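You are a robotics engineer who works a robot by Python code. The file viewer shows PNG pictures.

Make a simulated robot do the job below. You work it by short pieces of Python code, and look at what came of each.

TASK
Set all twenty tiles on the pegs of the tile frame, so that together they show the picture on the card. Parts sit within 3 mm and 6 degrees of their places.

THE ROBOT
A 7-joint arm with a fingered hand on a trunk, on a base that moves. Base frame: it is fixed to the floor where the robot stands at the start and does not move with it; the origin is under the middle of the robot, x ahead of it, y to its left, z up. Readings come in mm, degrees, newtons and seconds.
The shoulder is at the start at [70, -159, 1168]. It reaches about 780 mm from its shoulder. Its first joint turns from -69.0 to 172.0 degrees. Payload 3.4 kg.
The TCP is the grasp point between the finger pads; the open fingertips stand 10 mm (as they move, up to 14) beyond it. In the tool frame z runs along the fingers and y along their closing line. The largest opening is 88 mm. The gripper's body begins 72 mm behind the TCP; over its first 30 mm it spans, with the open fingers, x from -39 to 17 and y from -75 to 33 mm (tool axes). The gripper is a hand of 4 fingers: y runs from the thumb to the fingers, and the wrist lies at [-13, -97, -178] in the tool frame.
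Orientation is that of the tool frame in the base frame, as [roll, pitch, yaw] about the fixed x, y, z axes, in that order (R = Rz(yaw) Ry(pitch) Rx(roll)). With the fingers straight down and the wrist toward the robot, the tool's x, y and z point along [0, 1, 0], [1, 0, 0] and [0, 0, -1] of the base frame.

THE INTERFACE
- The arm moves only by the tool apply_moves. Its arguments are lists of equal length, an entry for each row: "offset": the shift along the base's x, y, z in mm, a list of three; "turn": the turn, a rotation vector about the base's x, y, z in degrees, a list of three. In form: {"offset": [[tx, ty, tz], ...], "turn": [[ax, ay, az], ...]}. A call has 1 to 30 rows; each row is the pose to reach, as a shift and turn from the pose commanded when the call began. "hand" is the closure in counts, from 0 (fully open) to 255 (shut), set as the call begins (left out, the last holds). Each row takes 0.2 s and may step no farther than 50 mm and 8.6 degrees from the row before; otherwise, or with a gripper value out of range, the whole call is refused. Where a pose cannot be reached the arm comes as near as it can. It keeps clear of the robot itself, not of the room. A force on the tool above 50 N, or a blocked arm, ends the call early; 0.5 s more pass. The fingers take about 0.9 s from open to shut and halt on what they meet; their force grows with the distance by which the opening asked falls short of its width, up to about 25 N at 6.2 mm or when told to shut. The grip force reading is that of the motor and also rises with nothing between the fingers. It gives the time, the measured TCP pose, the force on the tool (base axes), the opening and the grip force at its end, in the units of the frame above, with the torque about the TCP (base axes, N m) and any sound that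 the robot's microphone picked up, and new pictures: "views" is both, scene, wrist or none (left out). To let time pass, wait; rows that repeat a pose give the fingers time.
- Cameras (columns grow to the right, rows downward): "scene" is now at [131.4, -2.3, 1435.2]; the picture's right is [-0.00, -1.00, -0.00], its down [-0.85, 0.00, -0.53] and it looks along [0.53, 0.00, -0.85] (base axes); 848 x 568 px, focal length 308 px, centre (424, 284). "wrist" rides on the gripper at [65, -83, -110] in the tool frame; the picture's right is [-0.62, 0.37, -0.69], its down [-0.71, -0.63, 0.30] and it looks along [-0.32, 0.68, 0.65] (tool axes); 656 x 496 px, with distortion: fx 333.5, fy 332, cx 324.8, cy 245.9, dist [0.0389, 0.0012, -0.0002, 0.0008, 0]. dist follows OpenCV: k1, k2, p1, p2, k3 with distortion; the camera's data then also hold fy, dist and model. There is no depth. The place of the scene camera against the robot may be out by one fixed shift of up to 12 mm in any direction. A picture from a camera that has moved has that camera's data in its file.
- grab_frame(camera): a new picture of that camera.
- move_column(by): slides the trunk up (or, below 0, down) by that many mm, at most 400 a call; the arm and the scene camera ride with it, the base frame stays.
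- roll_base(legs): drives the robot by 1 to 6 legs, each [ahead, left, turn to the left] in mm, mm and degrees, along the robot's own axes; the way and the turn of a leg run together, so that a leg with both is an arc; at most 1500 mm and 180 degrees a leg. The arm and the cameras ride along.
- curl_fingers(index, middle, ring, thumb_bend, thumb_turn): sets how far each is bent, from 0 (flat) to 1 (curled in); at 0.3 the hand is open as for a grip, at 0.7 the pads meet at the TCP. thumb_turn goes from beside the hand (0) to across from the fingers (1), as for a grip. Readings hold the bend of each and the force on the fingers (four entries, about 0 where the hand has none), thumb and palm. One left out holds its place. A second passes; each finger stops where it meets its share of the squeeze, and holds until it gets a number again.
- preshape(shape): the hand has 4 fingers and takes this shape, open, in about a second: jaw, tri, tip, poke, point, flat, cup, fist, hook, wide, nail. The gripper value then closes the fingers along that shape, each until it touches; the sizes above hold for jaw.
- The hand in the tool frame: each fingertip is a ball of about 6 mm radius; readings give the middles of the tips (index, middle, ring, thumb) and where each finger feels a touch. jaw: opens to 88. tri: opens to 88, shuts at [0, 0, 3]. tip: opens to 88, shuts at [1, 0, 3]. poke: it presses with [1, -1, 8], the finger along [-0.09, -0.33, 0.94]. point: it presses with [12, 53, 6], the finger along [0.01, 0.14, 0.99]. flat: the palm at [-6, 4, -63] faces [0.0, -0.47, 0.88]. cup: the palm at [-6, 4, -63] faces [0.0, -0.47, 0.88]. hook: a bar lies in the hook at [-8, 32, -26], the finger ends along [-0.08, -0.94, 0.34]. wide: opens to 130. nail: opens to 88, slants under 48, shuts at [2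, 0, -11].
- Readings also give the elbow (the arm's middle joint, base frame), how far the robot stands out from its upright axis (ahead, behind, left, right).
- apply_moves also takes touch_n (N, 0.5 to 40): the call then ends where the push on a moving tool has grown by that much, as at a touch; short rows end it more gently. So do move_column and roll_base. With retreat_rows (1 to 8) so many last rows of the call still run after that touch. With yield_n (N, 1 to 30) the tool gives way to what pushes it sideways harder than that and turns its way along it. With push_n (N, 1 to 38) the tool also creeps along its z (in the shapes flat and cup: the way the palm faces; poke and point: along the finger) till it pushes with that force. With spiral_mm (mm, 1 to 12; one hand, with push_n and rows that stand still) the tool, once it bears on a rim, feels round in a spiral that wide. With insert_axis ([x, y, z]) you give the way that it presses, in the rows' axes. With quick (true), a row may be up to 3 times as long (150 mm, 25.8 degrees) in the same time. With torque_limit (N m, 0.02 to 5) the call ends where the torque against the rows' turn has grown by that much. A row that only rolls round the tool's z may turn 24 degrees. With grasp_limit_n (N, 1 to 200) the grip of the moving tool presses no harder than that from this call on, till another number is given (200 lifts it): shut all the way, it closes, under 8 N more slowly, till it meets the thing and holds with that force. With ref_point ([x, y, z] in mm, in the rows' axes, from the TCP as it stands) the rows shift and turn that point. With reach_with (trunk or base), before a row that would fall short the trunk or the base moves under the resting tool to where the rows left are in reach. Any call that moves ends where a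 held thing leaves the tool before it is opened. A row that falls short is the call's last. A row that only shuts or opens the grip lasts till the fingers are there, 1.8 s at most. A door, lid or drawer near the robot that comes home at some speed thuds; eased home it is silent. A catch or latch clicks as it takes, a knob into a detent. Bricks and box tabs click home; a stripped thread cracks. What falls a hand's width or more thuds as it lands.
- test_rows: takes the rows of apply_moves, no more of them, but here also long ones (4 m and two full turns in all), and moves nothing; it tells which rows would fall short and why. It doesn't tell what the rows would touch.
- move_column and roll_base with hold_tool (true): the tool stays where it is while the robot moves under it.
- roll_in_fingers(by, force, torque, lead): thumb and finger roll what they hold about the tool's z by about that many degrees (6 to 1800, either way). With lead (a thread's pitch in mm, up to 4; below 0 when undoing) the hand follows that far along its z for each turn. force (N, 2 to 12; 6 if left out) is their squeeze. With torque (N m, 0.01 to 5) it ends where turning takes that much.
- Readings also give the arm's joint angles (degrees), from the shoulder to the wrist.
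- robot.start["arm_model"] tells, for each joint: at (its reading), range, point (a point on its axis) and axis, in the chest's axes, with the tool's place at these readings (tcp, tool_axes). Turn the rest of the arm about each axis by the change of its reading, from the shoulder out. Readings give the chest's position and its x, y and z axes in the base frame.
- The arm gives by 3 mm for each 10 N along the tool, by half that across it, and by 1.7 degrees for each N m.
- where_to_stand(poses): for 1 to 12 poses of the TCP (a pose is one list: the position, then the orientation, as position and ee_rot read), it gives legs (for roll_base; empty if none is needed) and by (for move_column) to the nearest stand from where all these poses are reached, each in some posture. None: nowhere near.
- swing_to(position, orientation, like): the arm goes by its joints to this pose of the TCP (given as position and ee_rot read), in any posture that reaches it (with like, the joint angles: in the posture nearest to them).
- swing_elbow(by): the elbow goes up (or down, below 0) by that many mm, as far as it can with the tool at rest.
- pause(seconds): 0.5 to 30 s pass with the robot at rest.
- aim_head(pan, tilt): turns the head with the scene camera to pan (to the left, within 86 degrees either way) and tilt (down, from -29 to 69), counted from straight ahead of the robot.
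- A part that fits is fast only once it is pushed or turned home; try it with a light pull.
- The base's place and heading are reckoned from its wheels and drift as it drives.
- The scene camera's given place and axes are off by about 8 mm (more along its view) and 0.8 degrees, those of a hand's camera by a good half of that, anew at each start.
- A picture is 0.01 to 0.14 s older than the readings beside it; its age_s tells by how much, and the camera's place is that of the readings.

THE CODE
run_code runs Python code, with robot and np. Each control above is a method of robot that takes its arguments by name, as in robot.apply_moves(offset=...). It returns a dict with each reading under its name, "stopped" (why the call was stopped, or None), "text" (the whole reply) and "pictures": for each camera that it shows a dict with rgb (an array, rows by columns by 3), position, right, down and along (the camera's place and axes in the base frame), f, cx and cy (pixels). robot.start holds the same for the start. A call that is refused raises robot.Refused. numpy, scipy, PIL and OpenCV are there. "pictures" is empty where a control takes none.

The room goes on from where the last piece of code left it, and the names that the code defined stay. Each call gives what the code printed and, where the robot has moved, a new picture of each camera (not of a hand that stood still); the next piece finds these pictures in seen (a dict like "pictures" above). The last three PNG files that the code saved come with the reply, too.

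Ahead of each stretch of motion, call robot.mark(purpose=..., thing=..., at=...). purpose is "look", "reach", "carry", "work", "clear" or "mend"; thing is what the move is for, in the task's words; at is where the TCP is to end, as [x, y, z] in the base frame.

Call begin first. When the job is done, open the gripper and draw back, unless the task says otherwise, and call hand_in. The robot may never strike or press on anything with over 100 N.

Request:
begin()

```text
The code runs in /workdir/runs/start0.
time: 0.0
position: [429.4, -418.8, 1002.1]
ee_rot: [180.0, -0.1, 90.0]
contact_force: [0.6, -0.3, 0.7]
wrist_torque: [-0.02, -0.03, 0.0]
grip_width: 87.6
gripper_force: 0.0
shape: jaw
bend: [0.3, 0.3, 0.3, 0.3, 0.97]
finger forces: [0.0, 0.0, 0.0, 0.0, 0.0, 0.0]
fingertips: [[4.9, 49.3, 1.7], [-8.9, 50.1, 3.0], [-22.7, 49.5, -0.2], [0.2, -50.2, 0.8]]
joint angles: [154.4, 19.8, -42.7, 109.6, -107.4, 30.7, 72.4]
elbow: [199.7, -272.8, 1389.9]
trunk travel left (down, up): [-791.0, 49.0]
robot x, y, heading: [-1.2, -0.4, -0.4]
stands out: [493.0, 225.0, 227.0, 482.0]
chest position: [0.4, -1.4, 1168.4]
chest axes: [[1.0, 0.0, -0.0003], [0.0, 1.0, 0.0015], [0.0003, -0.0015, 1.0]]
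head pan, tilt: [-0.1, 57.9]
at 0 s; pictures: scene, wrist
```

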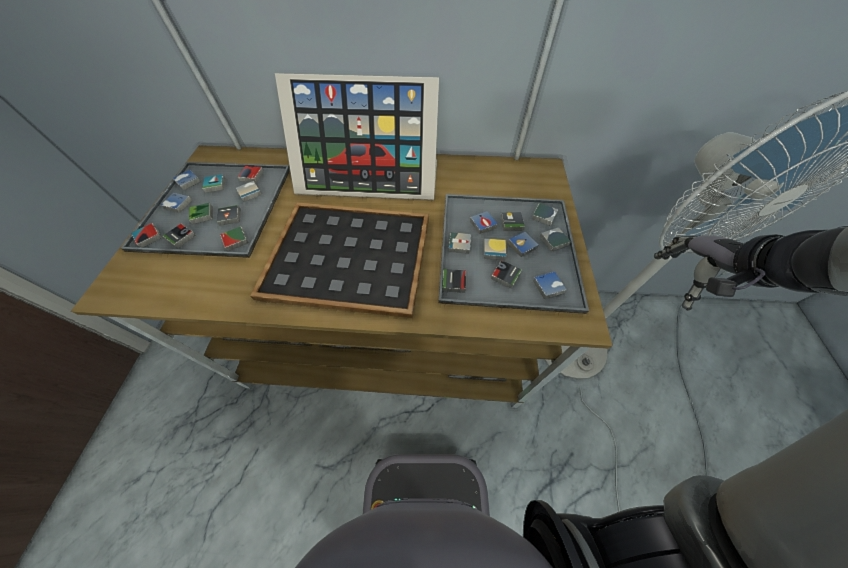

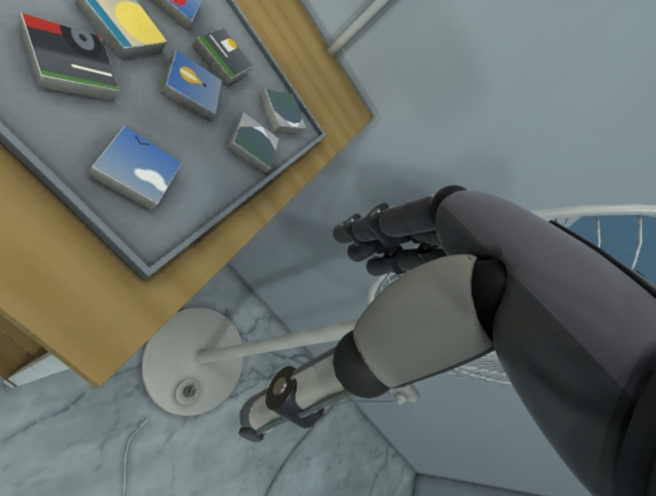

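```python
import cv2, json
from PIL import Image
print(robot.start.keys())
for k,v in robot.start.items():
    if k not in('pictures','text'): print(k,v)
for c,p in robot.start['pictures'].items():
    print(c,{k:(v if k!='rgb' else v.shape) for k,v in p.items()})
S0=robot.start['pictures']['scene']; W0=robot.start['pictures']['wrist']
def crop(img,x0,y0,x1,y1,s,name):
    c=cv2.resize(np.ascontiguousarray(img[y0:y1,x0:x1]),None,fx=s,fy=s,interpolation=cv2.INTER_CUBIC)
    Image.fromarray(c).save(name)
crop(S0['rgb'],270,65,445,205,7,'card.png')
crop(S0['rgb'],115,150,445,325,4,'left.png')
crop(S0['rgb'],425,180,600,320,7,'right.png')
```

```text
dict_keys(['stopped', 'text', 'time', 'position', 'ee_rot', 'contact_force', 'wrist_torque', 'grip_width', 'gripper_force', 'shape', 'bend', 'finger forces', 'fingertips', 'joint angles', 'elbow', 'trunk travel left (down, up)', 'robot x, y, heading', 'stands out', 'chest position', 'chest axes', 'head pan, tilt', 'pictures', 'arm_model'])
stopped None
time 0.0
position [429.4, -418.8, 1002.1]
ee_rot [180.0, -0.1, 90.0]
contact_force [0.6, -0.3, 0.7]
wrist_torque [-0.02, -0.03, 0.0]
grip_width 87.6
gripper_force 0.0
shape jaw
bend [0.3, 0.3, 0.3, 0.3, 0.97]
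finger forces [0.0, 0.0, 0.0, 0.0, 0.0, 0.0]
fingertips [[4.9, 49.3, 1.7], [-8.9, 50.1, 3.0], [-22.7, 49.5, -0.2], [0.2, -50.2, 0.8]]
joint angles [154.4, 19.8, -42.7, 109.6, -107.4, 30.7, 72.4]
elbow [199.7, -272.8, 1389.9]
trunk travel left (down, up) [-791.0, 49.0]
robot x, y, heading [-1.2, -0.4, -0.4]
stands out [493.0, 225.0, 227.0, 482.0]
chest position [0.4, -1.4, 1168.4]
chest axes [[1.0, 0.0, -0.0003], [0.0, 1.0, 0.0015], [0.0003, -0.0015, 1.0]]
head pan, tilt [-0.1, 57.9]
arm_model {'at': [154.38, 19.84, -42.71, 109.59, -107.43, 30.71, 72.4], 'range': [[-66.0, 170.0], [-23.0, 147.0], [-147.0, 147.0], [2.0, 144.0], [-164.0, 164.0], [-115.0, 115.0], [-172.0, 172.0]], 'point': [[69.6, -90.4, 0.4], [69.6, -157.0, 0.5], [103.7, -185.4, 71.8], [199.4, -269.8, 223.0], [252.6, -330.7, 168.0], [331.0, -427.8, 13.3], [364.1, -427.9, -30.6]], 'axis': [[0.0, -1.0, 0.0015], [0.9018, -0.0007, -0.4321], [0.4065, -0.3381, 0.8488], [0.7195, 0.6911, -0.0692], [0.3943, -0.4885, -0.7784], [0.761, -0.3013, 0.5746], [0.6021, -0.0017, -0.7984]], 'slides': [False, False, False, False, False, False, False], 'tcp': [427.9, -415.6, -164.5], 'tool_axes': [[0.0001, 1.0, -0.0021], [1.0, -0.0001, 0.0004], [0.0004, -0.0021, -1.0]]}
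scene {'position': array([ 131.4,   -2.3, 1435.2]), 'right': array([-0.0015, -1.    , -0.0015]), 'down': array([-0.8472,  0.0021, -0.5313]), 'along': array([ 5.313e-01,  5.000e-04, -8.472e-01]), 'f': 308.4, 'cx': 424.0, 'cy': 284.0, 'age_s': 0.026, 'rgb': (568, 848, 3)}
wrist {'position': array([ 346.5, -354.3, 1111.5]), 'right': array([ 0.3687, -0.6205,  0.6922]), 'down': array([-0.6293, -0.7147, -0.3055]), 'along': array([ 0.6842, -0.323 , -0.6539]), 'f': 333.5, 'cx': 324.8, 'cy': 245.9, 'fy': 332.0, 'dist': array([ 0.0389,  0.0012, -0.0002,  0.0008,  0.    ]), 'model': 'radial', 'age_s': 0.047, 'rgb': (496, 656, 3)}
at 0 s; pictures: card.png, left.png, right.png
```

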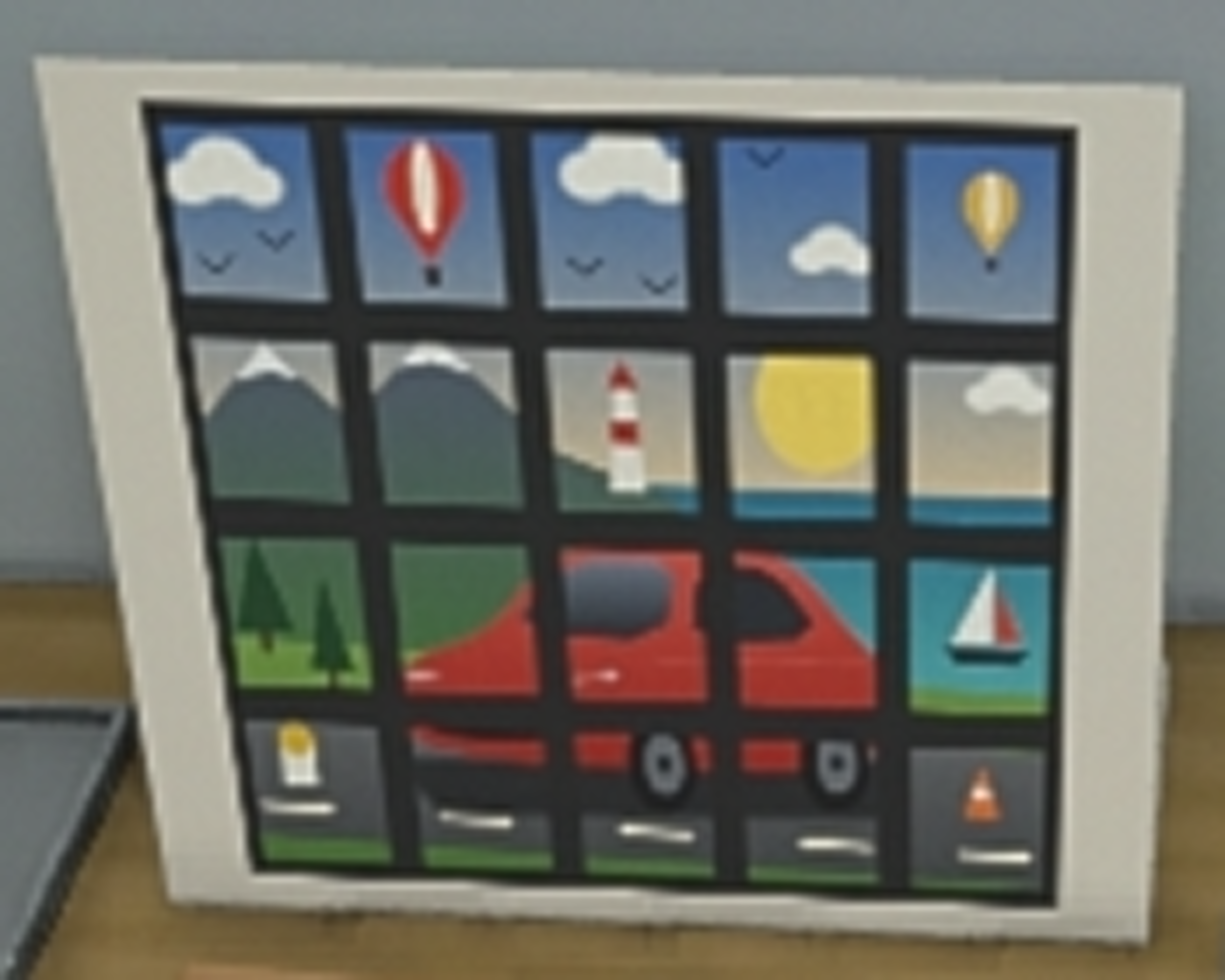

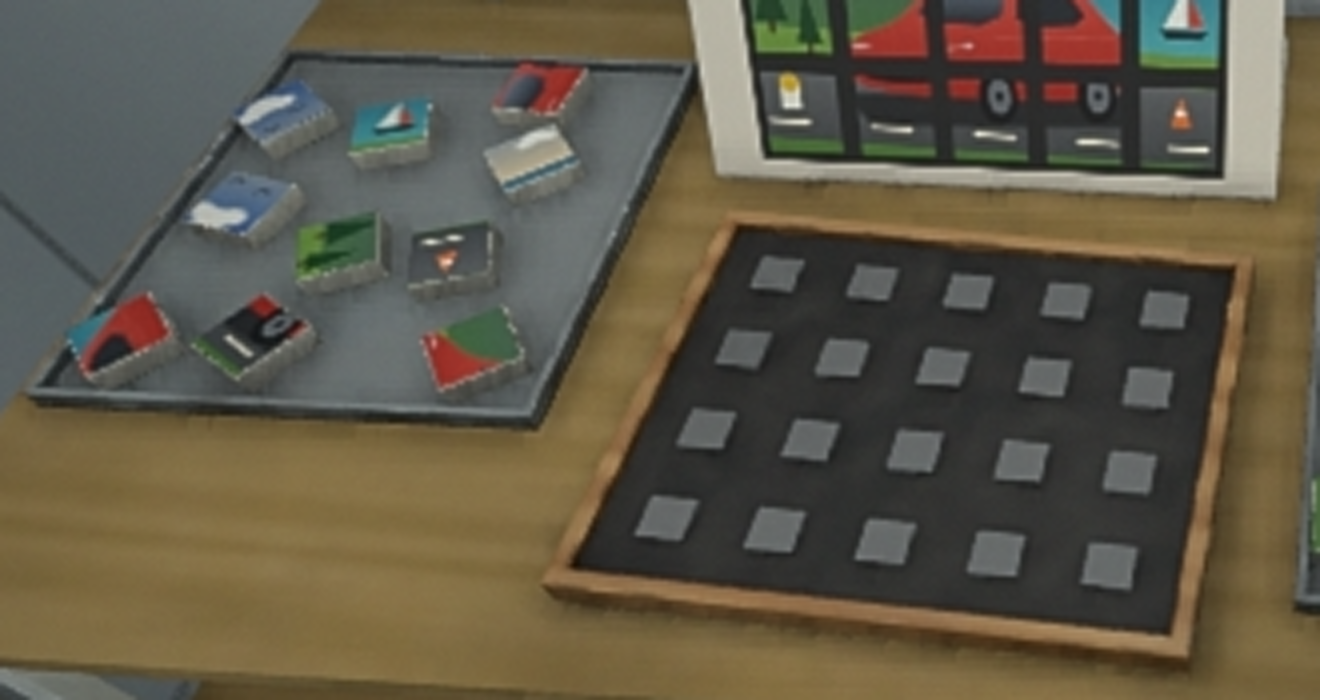

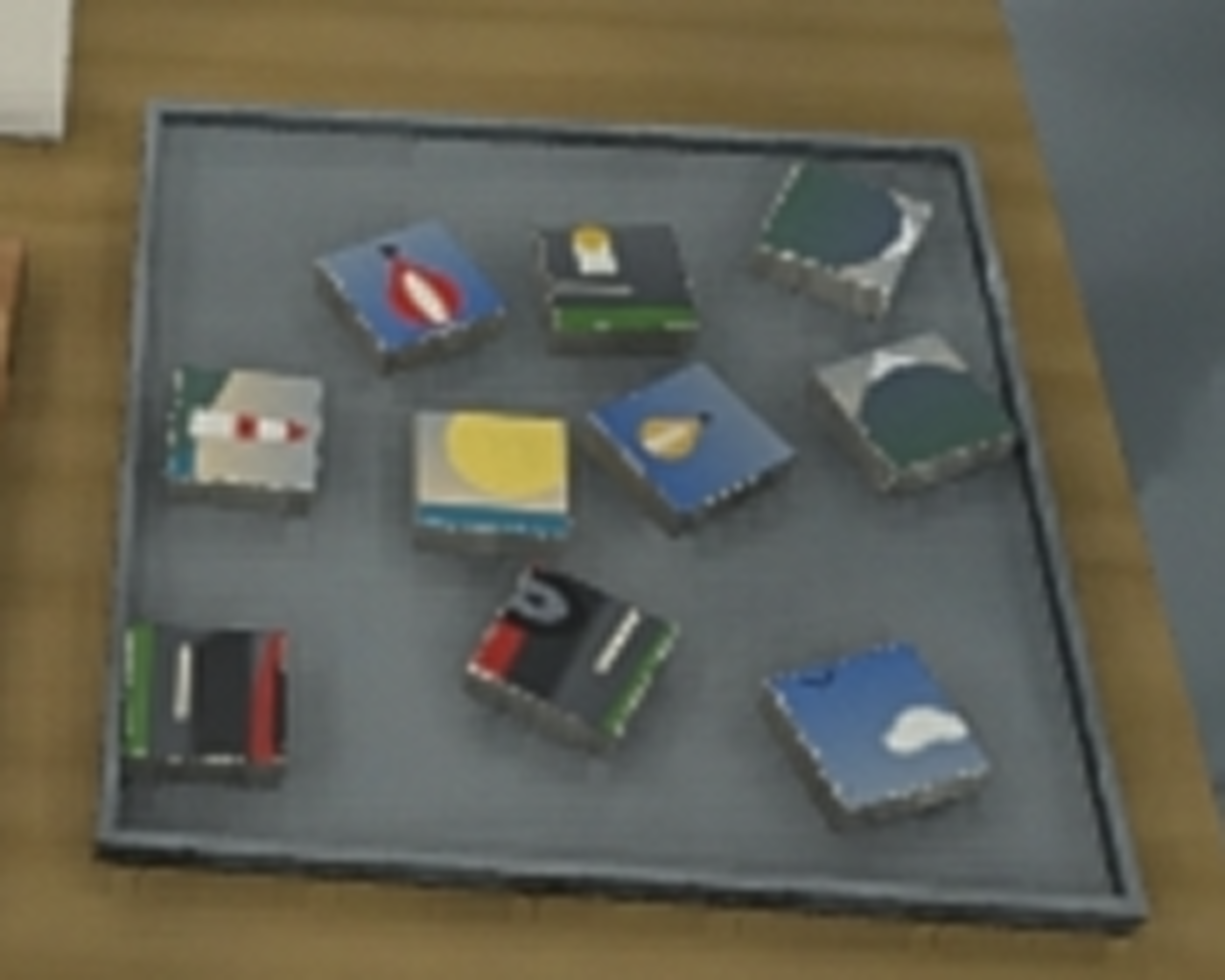

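```python
import time
from scipy.spatial.transform import Rotation as Rot
def avg_frames(cam,n=6):
    ps=[robot.grab_frame(camera=cam)['pictures'][cam] for _ in range(n)]
    p=dict(ps[-1]); p['rgb']=np.mean([q['rgb'].astype(np.float32) for q in ps],0).round().astype(np.uint8)
    return p
def camR(p): return np.array([p['right'],p['down'],p['along']],float).T
def Kof(p): return np.array([[p['f'],0,p['cx']],[0,p.get('fy',p['f']),p['cy']],[0,0,1.]])
def rays(p,uv):
    uv=np.atleast_2d(np.array(uv,float))
    if 'dist' in p: n=cv2.undistortPoints(uv[:,None,:],Kof(p),np.array(p['dist'],float))[:,0,:]
    else: n=(uv-[p['cx'],p['cy']])/p['f']
    d=np.c_[n,np.ones(len(n))]@camR(p).T
    return d/np.linalg.norm(d,axis=1)[:,None]
def proj(p,X):
    X=np.atleast_2d(np.array(X,float)); c=(X-p['position'])@camR(p)
    x=c[:,0]/c[:,2]; y=c[:,1]/c[:,2]
    if 'dist' in p:
        k1,k2,p1,p2,k3=p['dist']; r2=x*x+y*y; s=1+k1*r2+k2*r2*r2+k3*r2**3
        x,y=x*s+2*p1*x*y+p2*(r2+2*x*x), y*s+p1*(r2+2*y*y)+2*p2*x*y
    return np.c_[x*p['f']+p['cx'],y*p.get('fy',p['f'])+p['cy']]
def onz(p,uv,z):
    d=rays(p,uv); t=(z-p['position'][2])/d[:,2]
    return p['position']+d*t[:,None]
def tri(obs):
    A=np.zeros((3,3));b=np.zeros(3)
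    for p,uv in obs:
        d=rays(p,uv)[0]; M=np.eye(3)-np.outer(d,d); A+=M;b+=M@p['position']
    X=np.linalg.solve(A,b)
    return X,[np.round(proj(p,X)[0]-uv,1) for p,uv in obs]
S0=avg_frames('scene'); W0=avg_frames('wrist')
def sc(u,v): return (425+(u+.5)/7-.5,180+(v+.5)/7-.5)
for s,w in [(sc(1143,912),(147,278)),(sc(968,145),(326,134)),(sc(762,683),(125,125)),(sc(912,643),(181,161)),(sc(990,768),(155,206)),(sc(848,815),(91,168)),((612,345),(100,386)),((563,158),(373,117))]:
    print(tri([(S0,s),(W0,w)]))
crop(W0['rgb'],0,0,340,290,4,'w0.png')
crop(S0['rgb'],115,150,300,265,7,'left.png')
crop(S0['rgb'],240,195,440,325,7,'frame.png')
```

```text
(array([ 461.42229705, -373.85557747,  810.6994737 ]), [array([-1. , -3.3]), array([-6.2,  7.9])])
(array([ 789.93588829, -393.68530566,  833.40262582]), [array([ 1.5, -2. ]), array([-4.2,  0.8])])
(array([ 545.03835545, -264.86573543,  822.75289077]), [array([ 0.3, -3.8]), array([-9.3,  5.8])])
(array([ 553.53139706, -314.70638256,  833.85661455]), [array([ 0.6, -3.7]), array([-8.4,  5.2])])
(array([ 508.3449956 , -332.36793901,  823.78831327]), [array([-0.1, -3.2]), array([-6.9,  5.8])])
(array([ 493.54350611, -282.39079297,  821.59513663]), [array([-0.2, -3.9]), array([-9.8,  7.6])])
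(array([ 386.28739816, -412.95900901,  786.51150304]), [array([-2.8, -3.4]), array([-4.7, 12.6])])
(array([ 982.73181659, -441.46285663,  825.33381885]), [array([ 0.7, -0.7]), array([-1.4,  0.1])])
at 0 s; pictures: w0.png, left.png, frame.png
```

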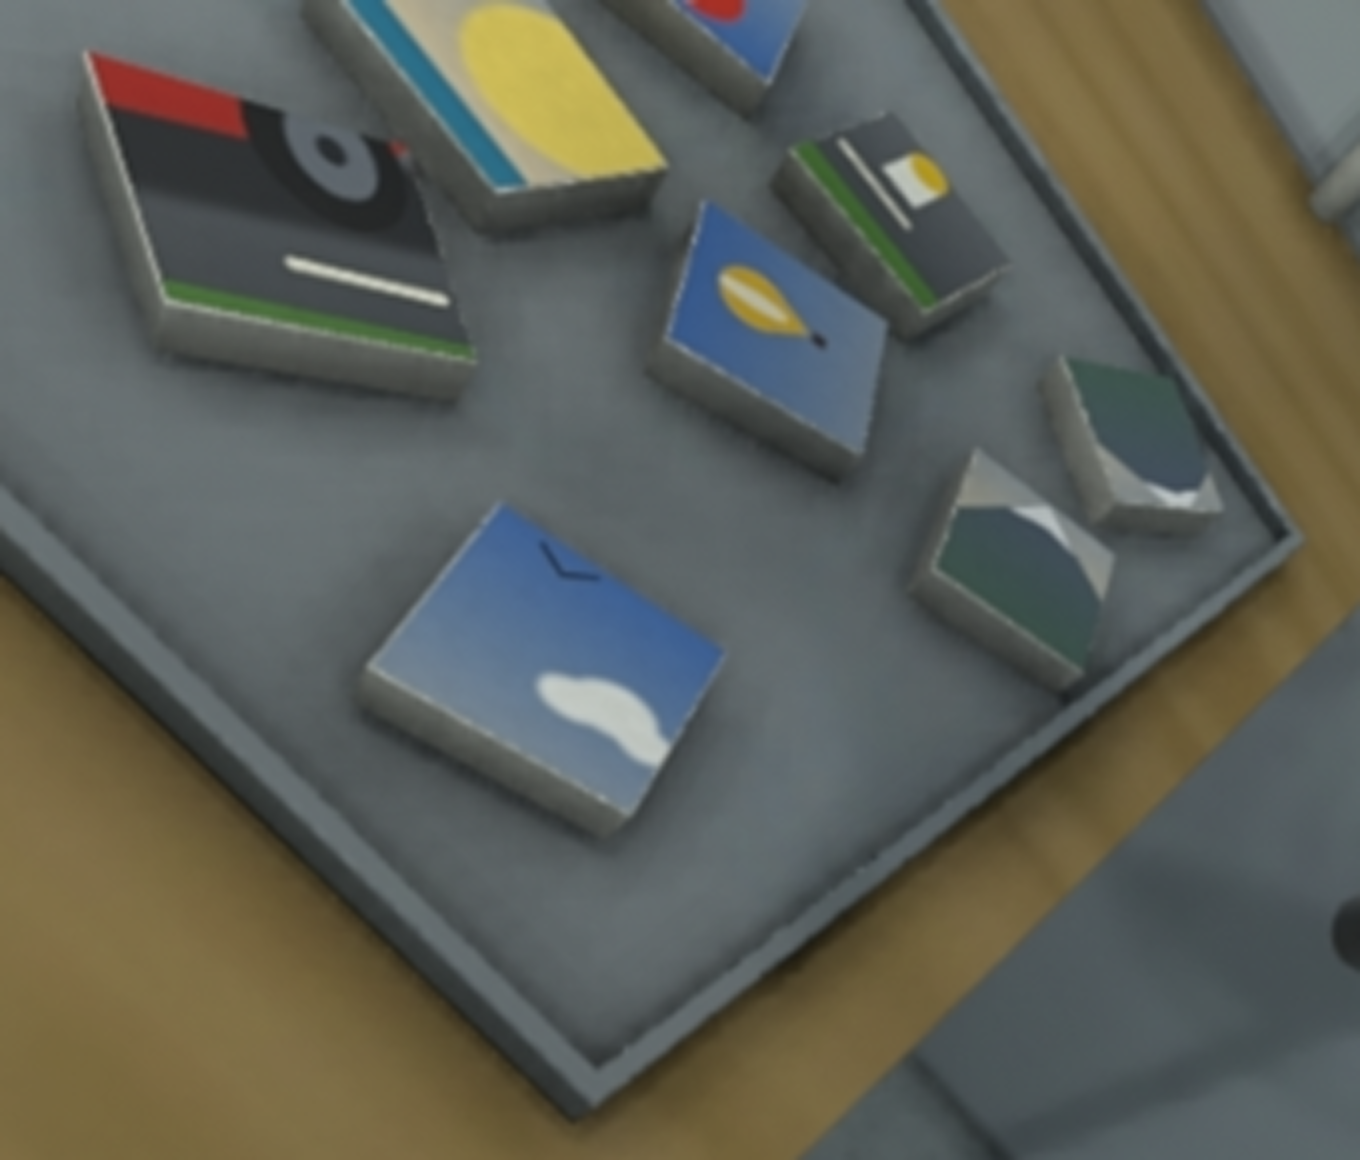

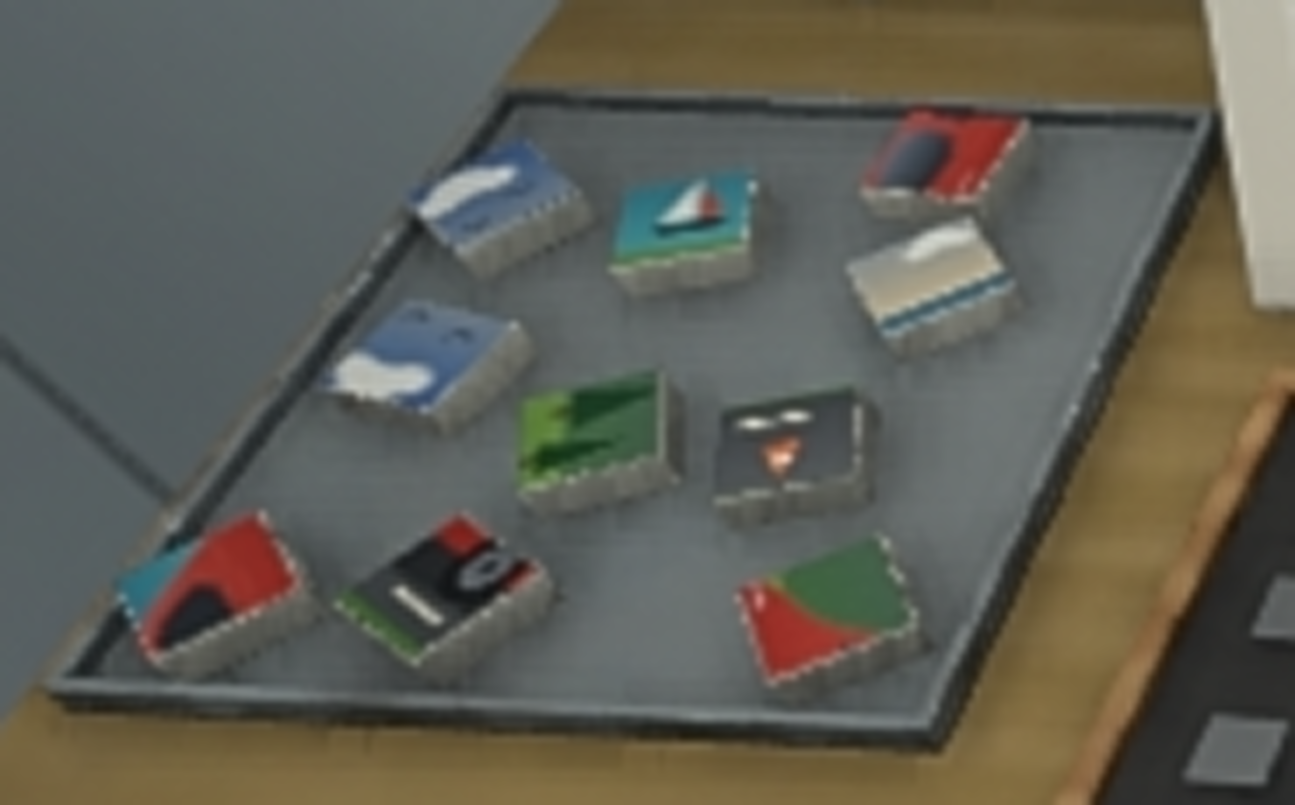

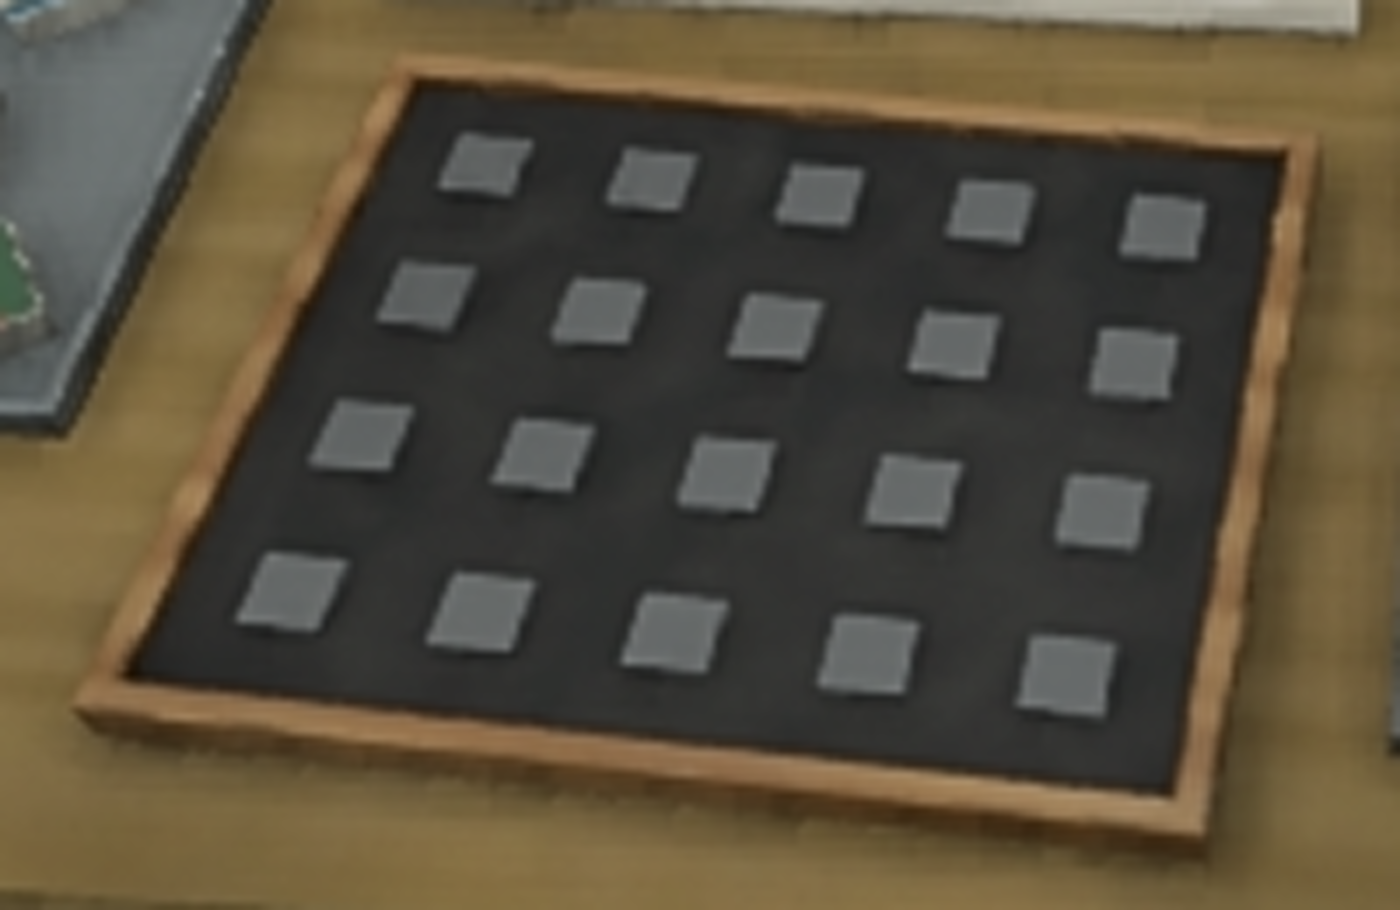

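```python
def ortho(p,z,x0,x1,y0,y1,s=1.0,grid=50,name=None):
    xs=np.arange(x1,x0,-1/s); ys=np.arange(y1,y0,-1/s)
    X,Y=np.meshgrid(xs,ys,indexing='ij')
    P=np.c_[X.ravel(),Y.ravel(),np.full(X.size,z)]
    uv=proj(p,P); c=(P-p['position'])@camR(p); uv[c[:,2]<=1]=-10
    uv=uv.reshape(X.shape+(2,)).astype(np.float32)
    im=cv2.remap(p['rgb'],uv[...,0],uv[...,1],cv2.INTER_CUBIC)
    if grid:
        for x in np.arange(np.ceil(x0/grid)*grid,x1,grid):
            r=int((x1-x)*s); cv2.line(im,(0,r),(8,r),(255,255,0),1); cv2.putText(im,str(int(x)),(10,r+4),0,0.4,(255,255,0),1)
        for y in np.arange(np.ceil(y0/grid)*grid,y1,grid):
            cc=int((y1-y)*s); cv2.line(im,(cc,0),(cc,8),(255,255,0),1); cv2.putText(im,str(int(y)),(cc-12,20),0,0.4,(255,255,0),1)
    if name: Image.fromarray(im).save(name)
    return im
ortho(S0,825,350,1050,-480,800,1.3,name='top.png');
ortho(W0,825,400,850,-450,-50,2.5,name='topw.png');
```

```text
at 0 s; pictures: top.png, topw.png
```

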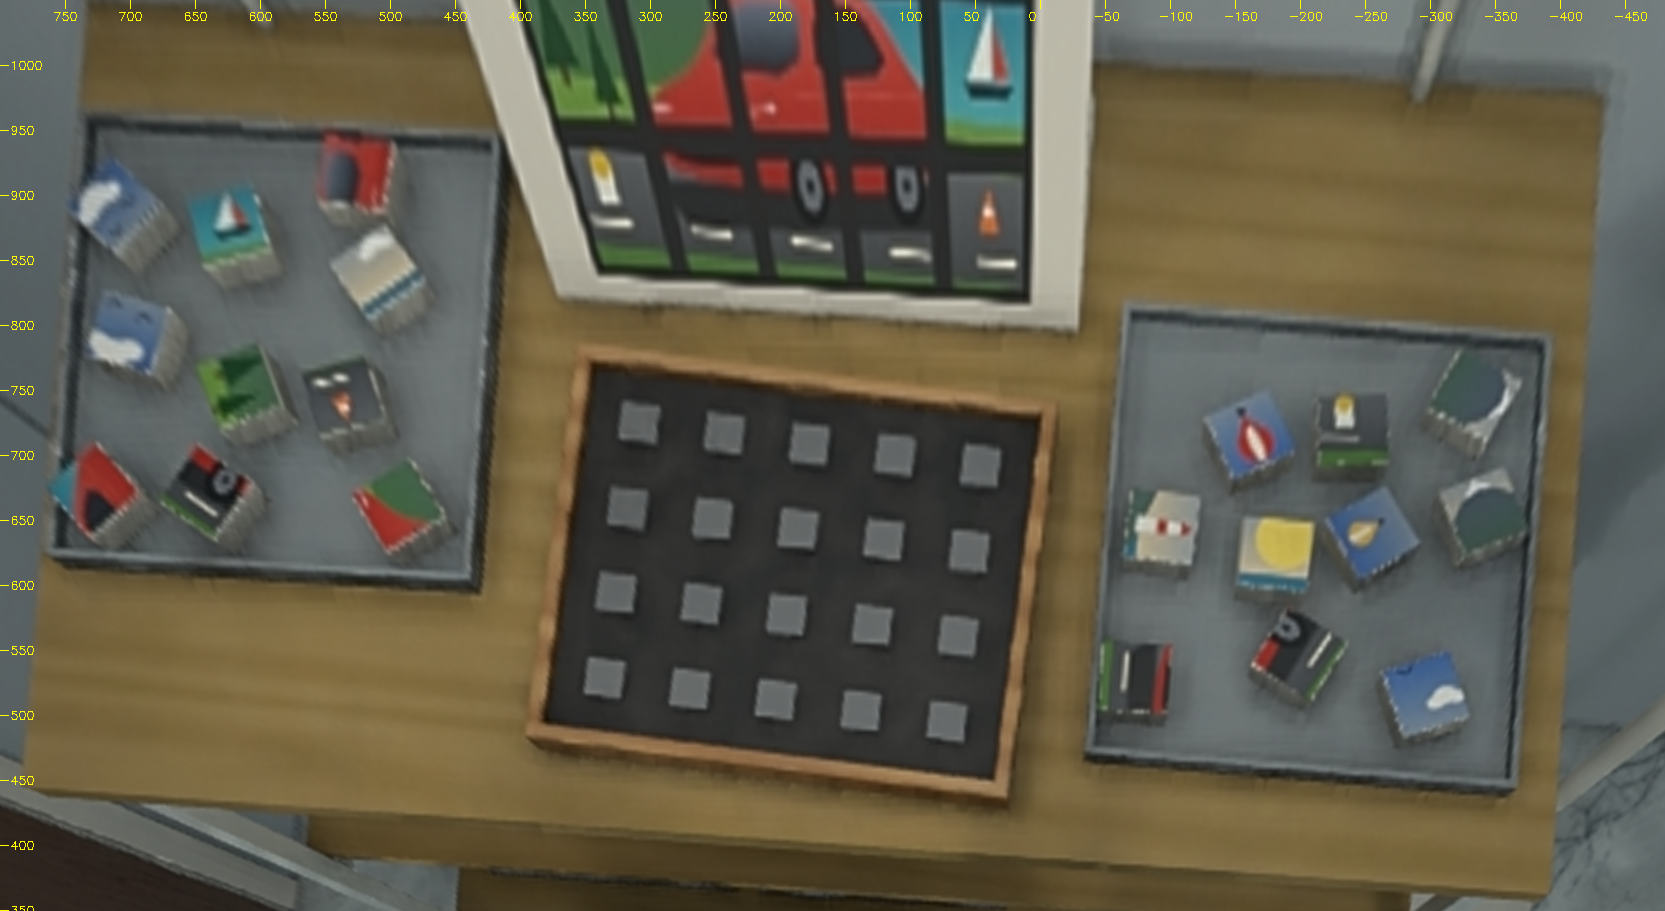

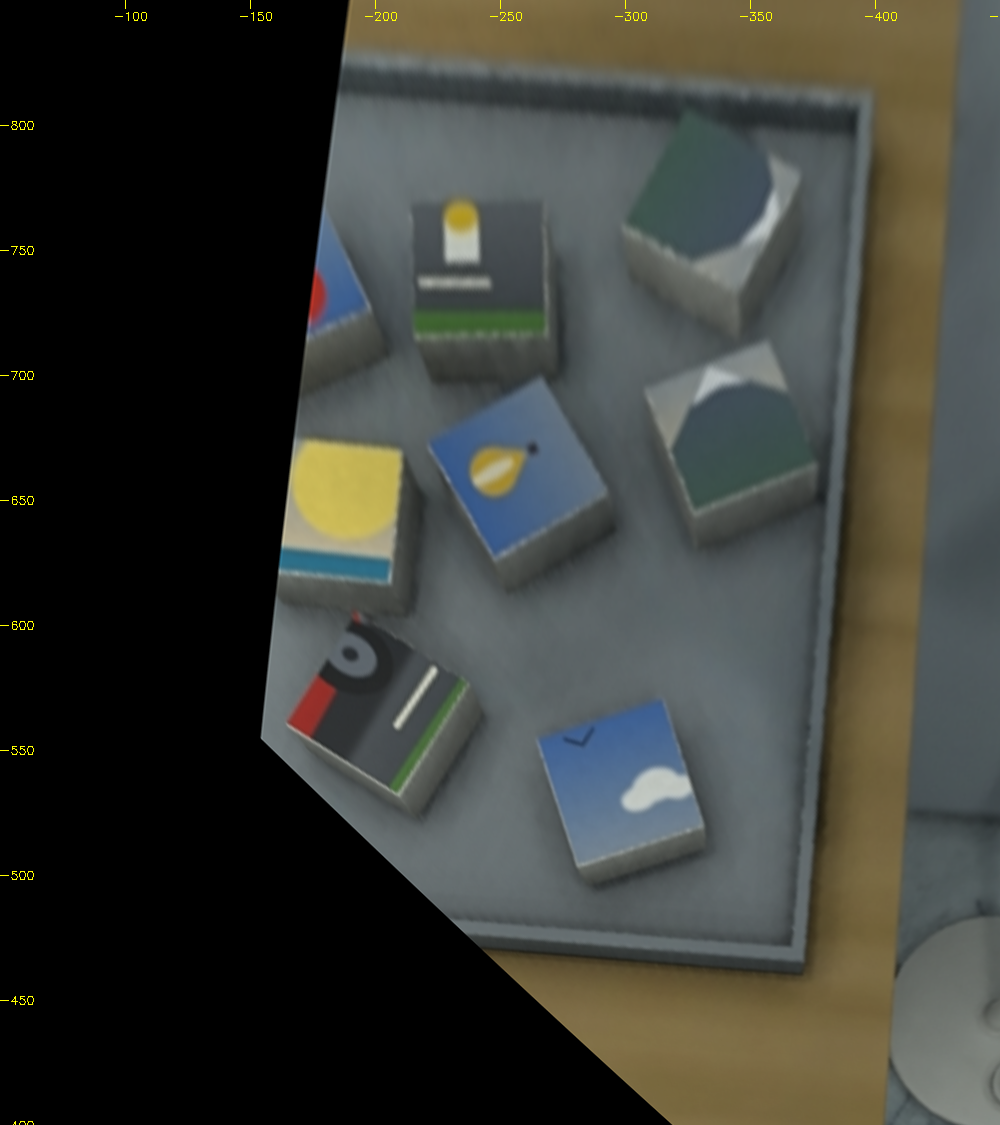

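```python
from scipy.optimize import least_squares, minimize
from scipy import ndimage as ndi
src=np.array([[140,99],[1077,128],[1056,908],[254,871]],float); src=(src+.5)/7-.5+[270,65]
PIT=100;G=19
dst=np.array([[0,0],[5*PIT+G,0],[5*PIT+G,4*PIT+G],[0,4*PIT+G]],float)
Hc=cv2.getPerspectiveTransform(src.astype(np.float32),(dst*2+40).astype(np.float32))
card=cv2.warpPerspective(S0['rgb'],Hc,(2*(5*PIT+G)+80,2*(4*PIT+G)+80),flags=cv2.INTER_CUBIC)
Image.fromarray(card).save('card.png')
crop(S0['rgb'],330,430,530,530,6,'base.png')
for uv in [(517,405),(247,387),(150,350),(30,520),(585,362),(655,298),(795,300)]: print(uv,onz(S0,uv,0).round())
for uv in [(424,455),(365,490),(487,490),(378,460),(474,460)]: print(uv,onz(S0,uv,200).round(),onz(S0,uv,300).round())
```

```text
(517, 405) [[ 401. -410.    0.]]
(247, 387) [[481. 804.   0.]]
(150, 350) [[ 657. 1328.    0.]]
(30, 520) [[-1.000e+00  1.465e+03 -0.000e+00]]
(585, 362) [[ 593. -763.    0.]]
(655, 298) [[  940. -1233.     0.]]
(795, 300) [[  926. -1971.     0.]]
(424, 455) [[198.  -0. 200.]] [[193.  -1. 300.]]
(365, 490) [[ 96. 196. 200.]] [[ 99. 180. 300.]]
(487, 490) [[  96. -210.  200.]] [[  98. -193.  300.]]
(378, 460) [[183. 160. 200.]] [[179. 147. 300.]]
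(474, 460) [[ 182. -175.  200.]] [[ 178. -161.  300.]]
at 0 s; pictures: card.png, base.png
```

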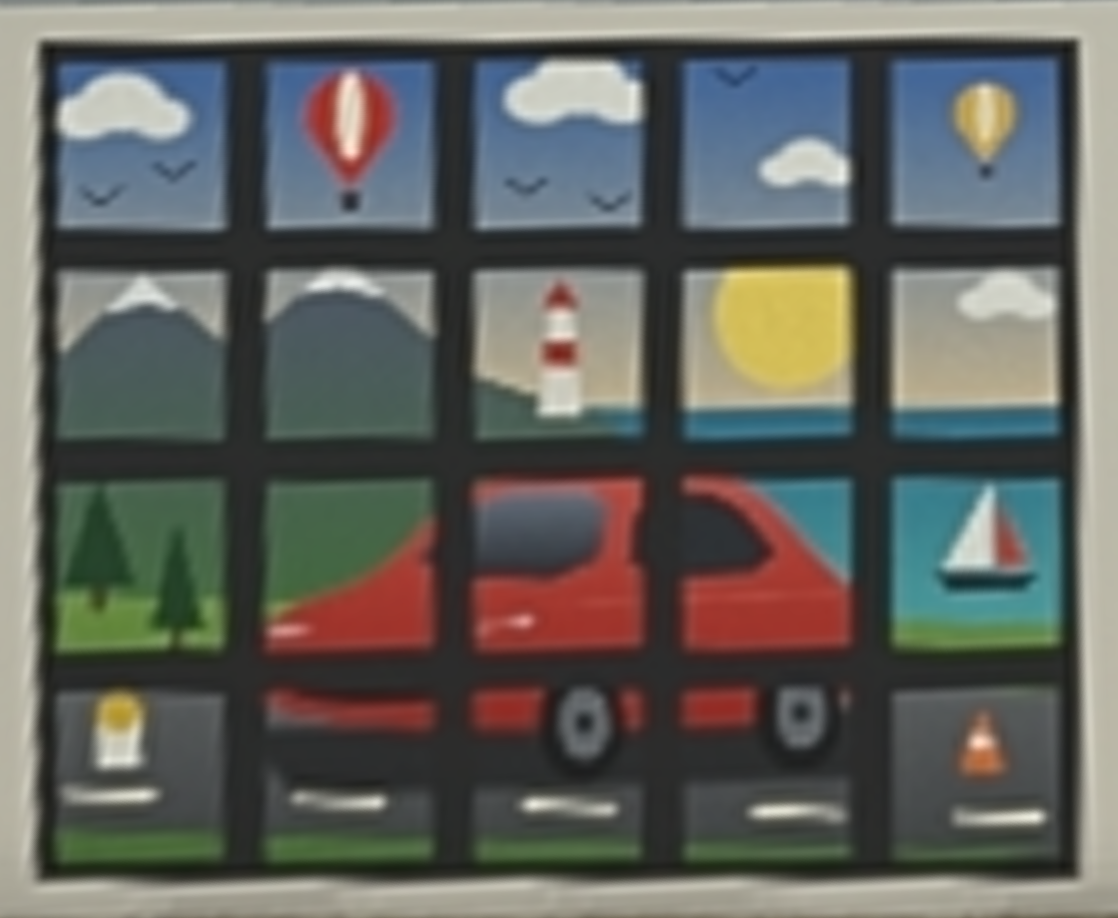

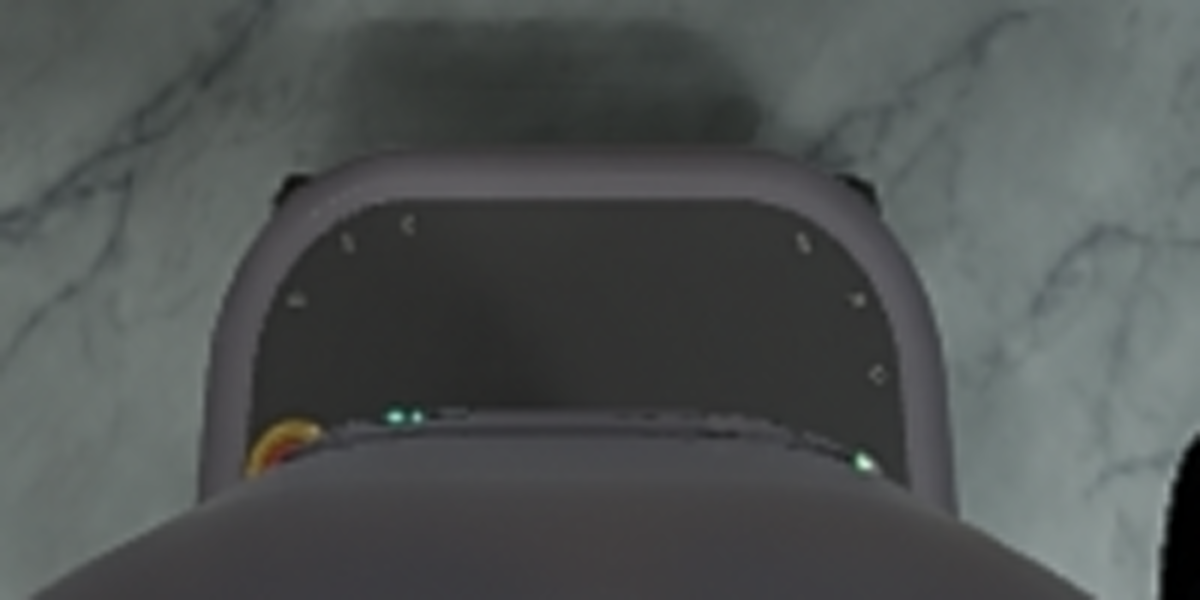

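```python
def cell(r,c,n=32):
    x0=58+208.5*c; y0=60+209.5*r; w=168
    g=(np.arange(n)+.5)/n
    U,V=np.meshgrid(x0+g*w,y0+g*w)
    return cv2.remap(card,U.astype(np.float32),V.astype(np.float32),cv2.INTER_LINEAR).astype(np.float32)
def tile_pts(x,y,th,z,n=32,size=54):
    g=((np.arange(n)+.5)/n-.5)*size
    U,V=np.meshgrid(g,g); a=-V; b=-U; t=np.radians(th)
    return np.c_[(x+a*np.cos(t)-b*np.sin(t)).ravel(),(y+a*np.sin(t)+b*np.cos(t)).ravel(),np.full(n*n,z)]
def samp(img,uv):
    return np.stack([ndi.map_coordinates(img[...,k].astype(np.float32),[uv[:,1],uv[:,0]],order=1,mode='nearest') for k in range(3)],1)
def patch(p,x,y,th,z,n=32,size=54): return samp(p['rgb'],proj(p,tile_pts(x,y,th,z,n,size))).reshape(n,n,3)
guess=[(714,-161),(719,-240),(746,-332),(656,-340),(640,-255),(625,-181),(645,-95),(528,-73),(546,-198),(515,-295),
(892,712),(876,625),(918,527),(841,510),(795,702),(752,618),(745,536),(673,727),(671,641),(662,492)]
cells={(r,c):cell(r,c) for r in range(4) for c in range(5)}
def ncc(a,b):
    a=a[2:-2,2:-2];b=b[2:-2,2:-2]
    g=(a*b).sum()/(a*a).sum(); return np.sqrt(((g*a-b)**2).mean())+30*abs(np.log(g))
res=[]
for gx,gy in guess:
    ps={th:patch(S0,gx,gy,th,825) for th in range(-180,180,6)}
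    sc_=sorted((min((ncc(ps[th],T),th) for th in ps)+(k,)) for k,T in cells.items())[:3]
    out=[]
    for e,th,k in sc_:
        o=minimize(lambda v:ncc(patch(S0,v[0],v[1],v[2],825),cells[k]),[gx,gy,th],method='Nelder-Mead',options=dict(initial_simplex=np.array([gx,gy,th])+np.r_[np.zeros((1,3)),np.diag([2,2,4])],xatol=.1,fatol=.05))
        out.append((round(o.fun,1),k,o.x.round(1)))
    out.sort(key=lambda t:t[0]); res.append(out[0]); print(out[0],'| next',out[1][:2])
M=np.zeros((4*130,5*260,3),np.uint8)
for e,k,v in res:
    M[k[0]*130:k[0]*130+120,k[1]*260:k[1]*260+120]=cell(*k,120); M[k[0]*130:k[0]*130+120,k[1]*260+122:k[1]*260+242]=patch(S0,*v,825,120)
Image.fromarray(M).save('match.png')
```

```text
(np.float64(10.6), (0, 1), array([ 717.3, -161.7, -155.4])) | next (np.float64(27.0), (0, 4))
(np.float64(19.6), (3, 0), array([ 7.202e+02, -2.412e+02, -2.000e-01])) | next (np.float64(22.5), (2, 0))
(np.float64(8.2), (1, 1), array([ 747.6, -333.7, -119.6])) | next (np.float64(14.9), (1, 0))
(np.float64(10.1), (1, 0), array([ 658. , -341.7,   21.3])) | next (np.float64(13.8), (1, 1))
(np.float64(10.5), (0, 4), array([ 642.3, -256.4,  120.3])) | next (np.float64(29.5), (0, 3))
(np.float64(8.7), (1, 3), array([ 624.8, -181.4,   -6.9])) | next (np.float64(35.5), (1, 4))
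(np.float64(8.7), (1, 2), array([645.4, -93.6, -97.9])) | next (np.float64(34.4), (1, 4))
(np.float64(9.7), (3, 1), array([529.7, -74.1, -93.3])) | next (np.float64(22.9), (3, 2))
(np.float64(9.5), (3, 3), array([ 548.5, -199.2,   57.4])) | next (np.float64(18.6), (3, 2))
(np.float64(6.7), (0, 3), array([ 516.5, -297.3,   17.9])) | next (np.float64(25.4), (0, 4))
(np.float64(16.5), (0, 0), array([892.6, 713. ,  47.1])) | next (np.float64(29.1), (0, 3))
(np.float64(18.9), (2, 4), array([876.9, 624.6,  14.2])) | next (np.float64(31.4), (0, 4))
(np.float64(13.0), (2, 2), array([918.1, 528. ,  80.9])) | next (np.float64(23.0), (2, 1))
(np.float64(13.1), (1, 4), array([841.6, 511.4,  33.2])) | next (np.float64(31.9), (1, 2))
(np.float64(13.8), (0, 2), array([796.6, 702.8, 163.8])) | next (np.float64(26.3), (1, 0))
(np.float64(8.6), (2, 0), array([753.6, 616. , -69.8])) | next (np.float64(35.5), (3, 1))
(np.float64(16.3), (3, 4), array([ 745.2,  535.8, -168.4])) | next (np.float64(34.3), (1, 1))
(np.float64(11.7), (2, 3), array([673.8, 729.2, 130.9])) | next (np.float64(30.1), (2, 1))
(np.float64(13.7), (3, 2), array([673. , 642. , -33.1])) | next (np.float64(22.3), (3, 1))
(np.float64(7.0), (2, 1), array([661.8, 493. , -59.5])) | next (np.float64(26.1), (2, 2))
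at 0 s; pictures: match.png
```

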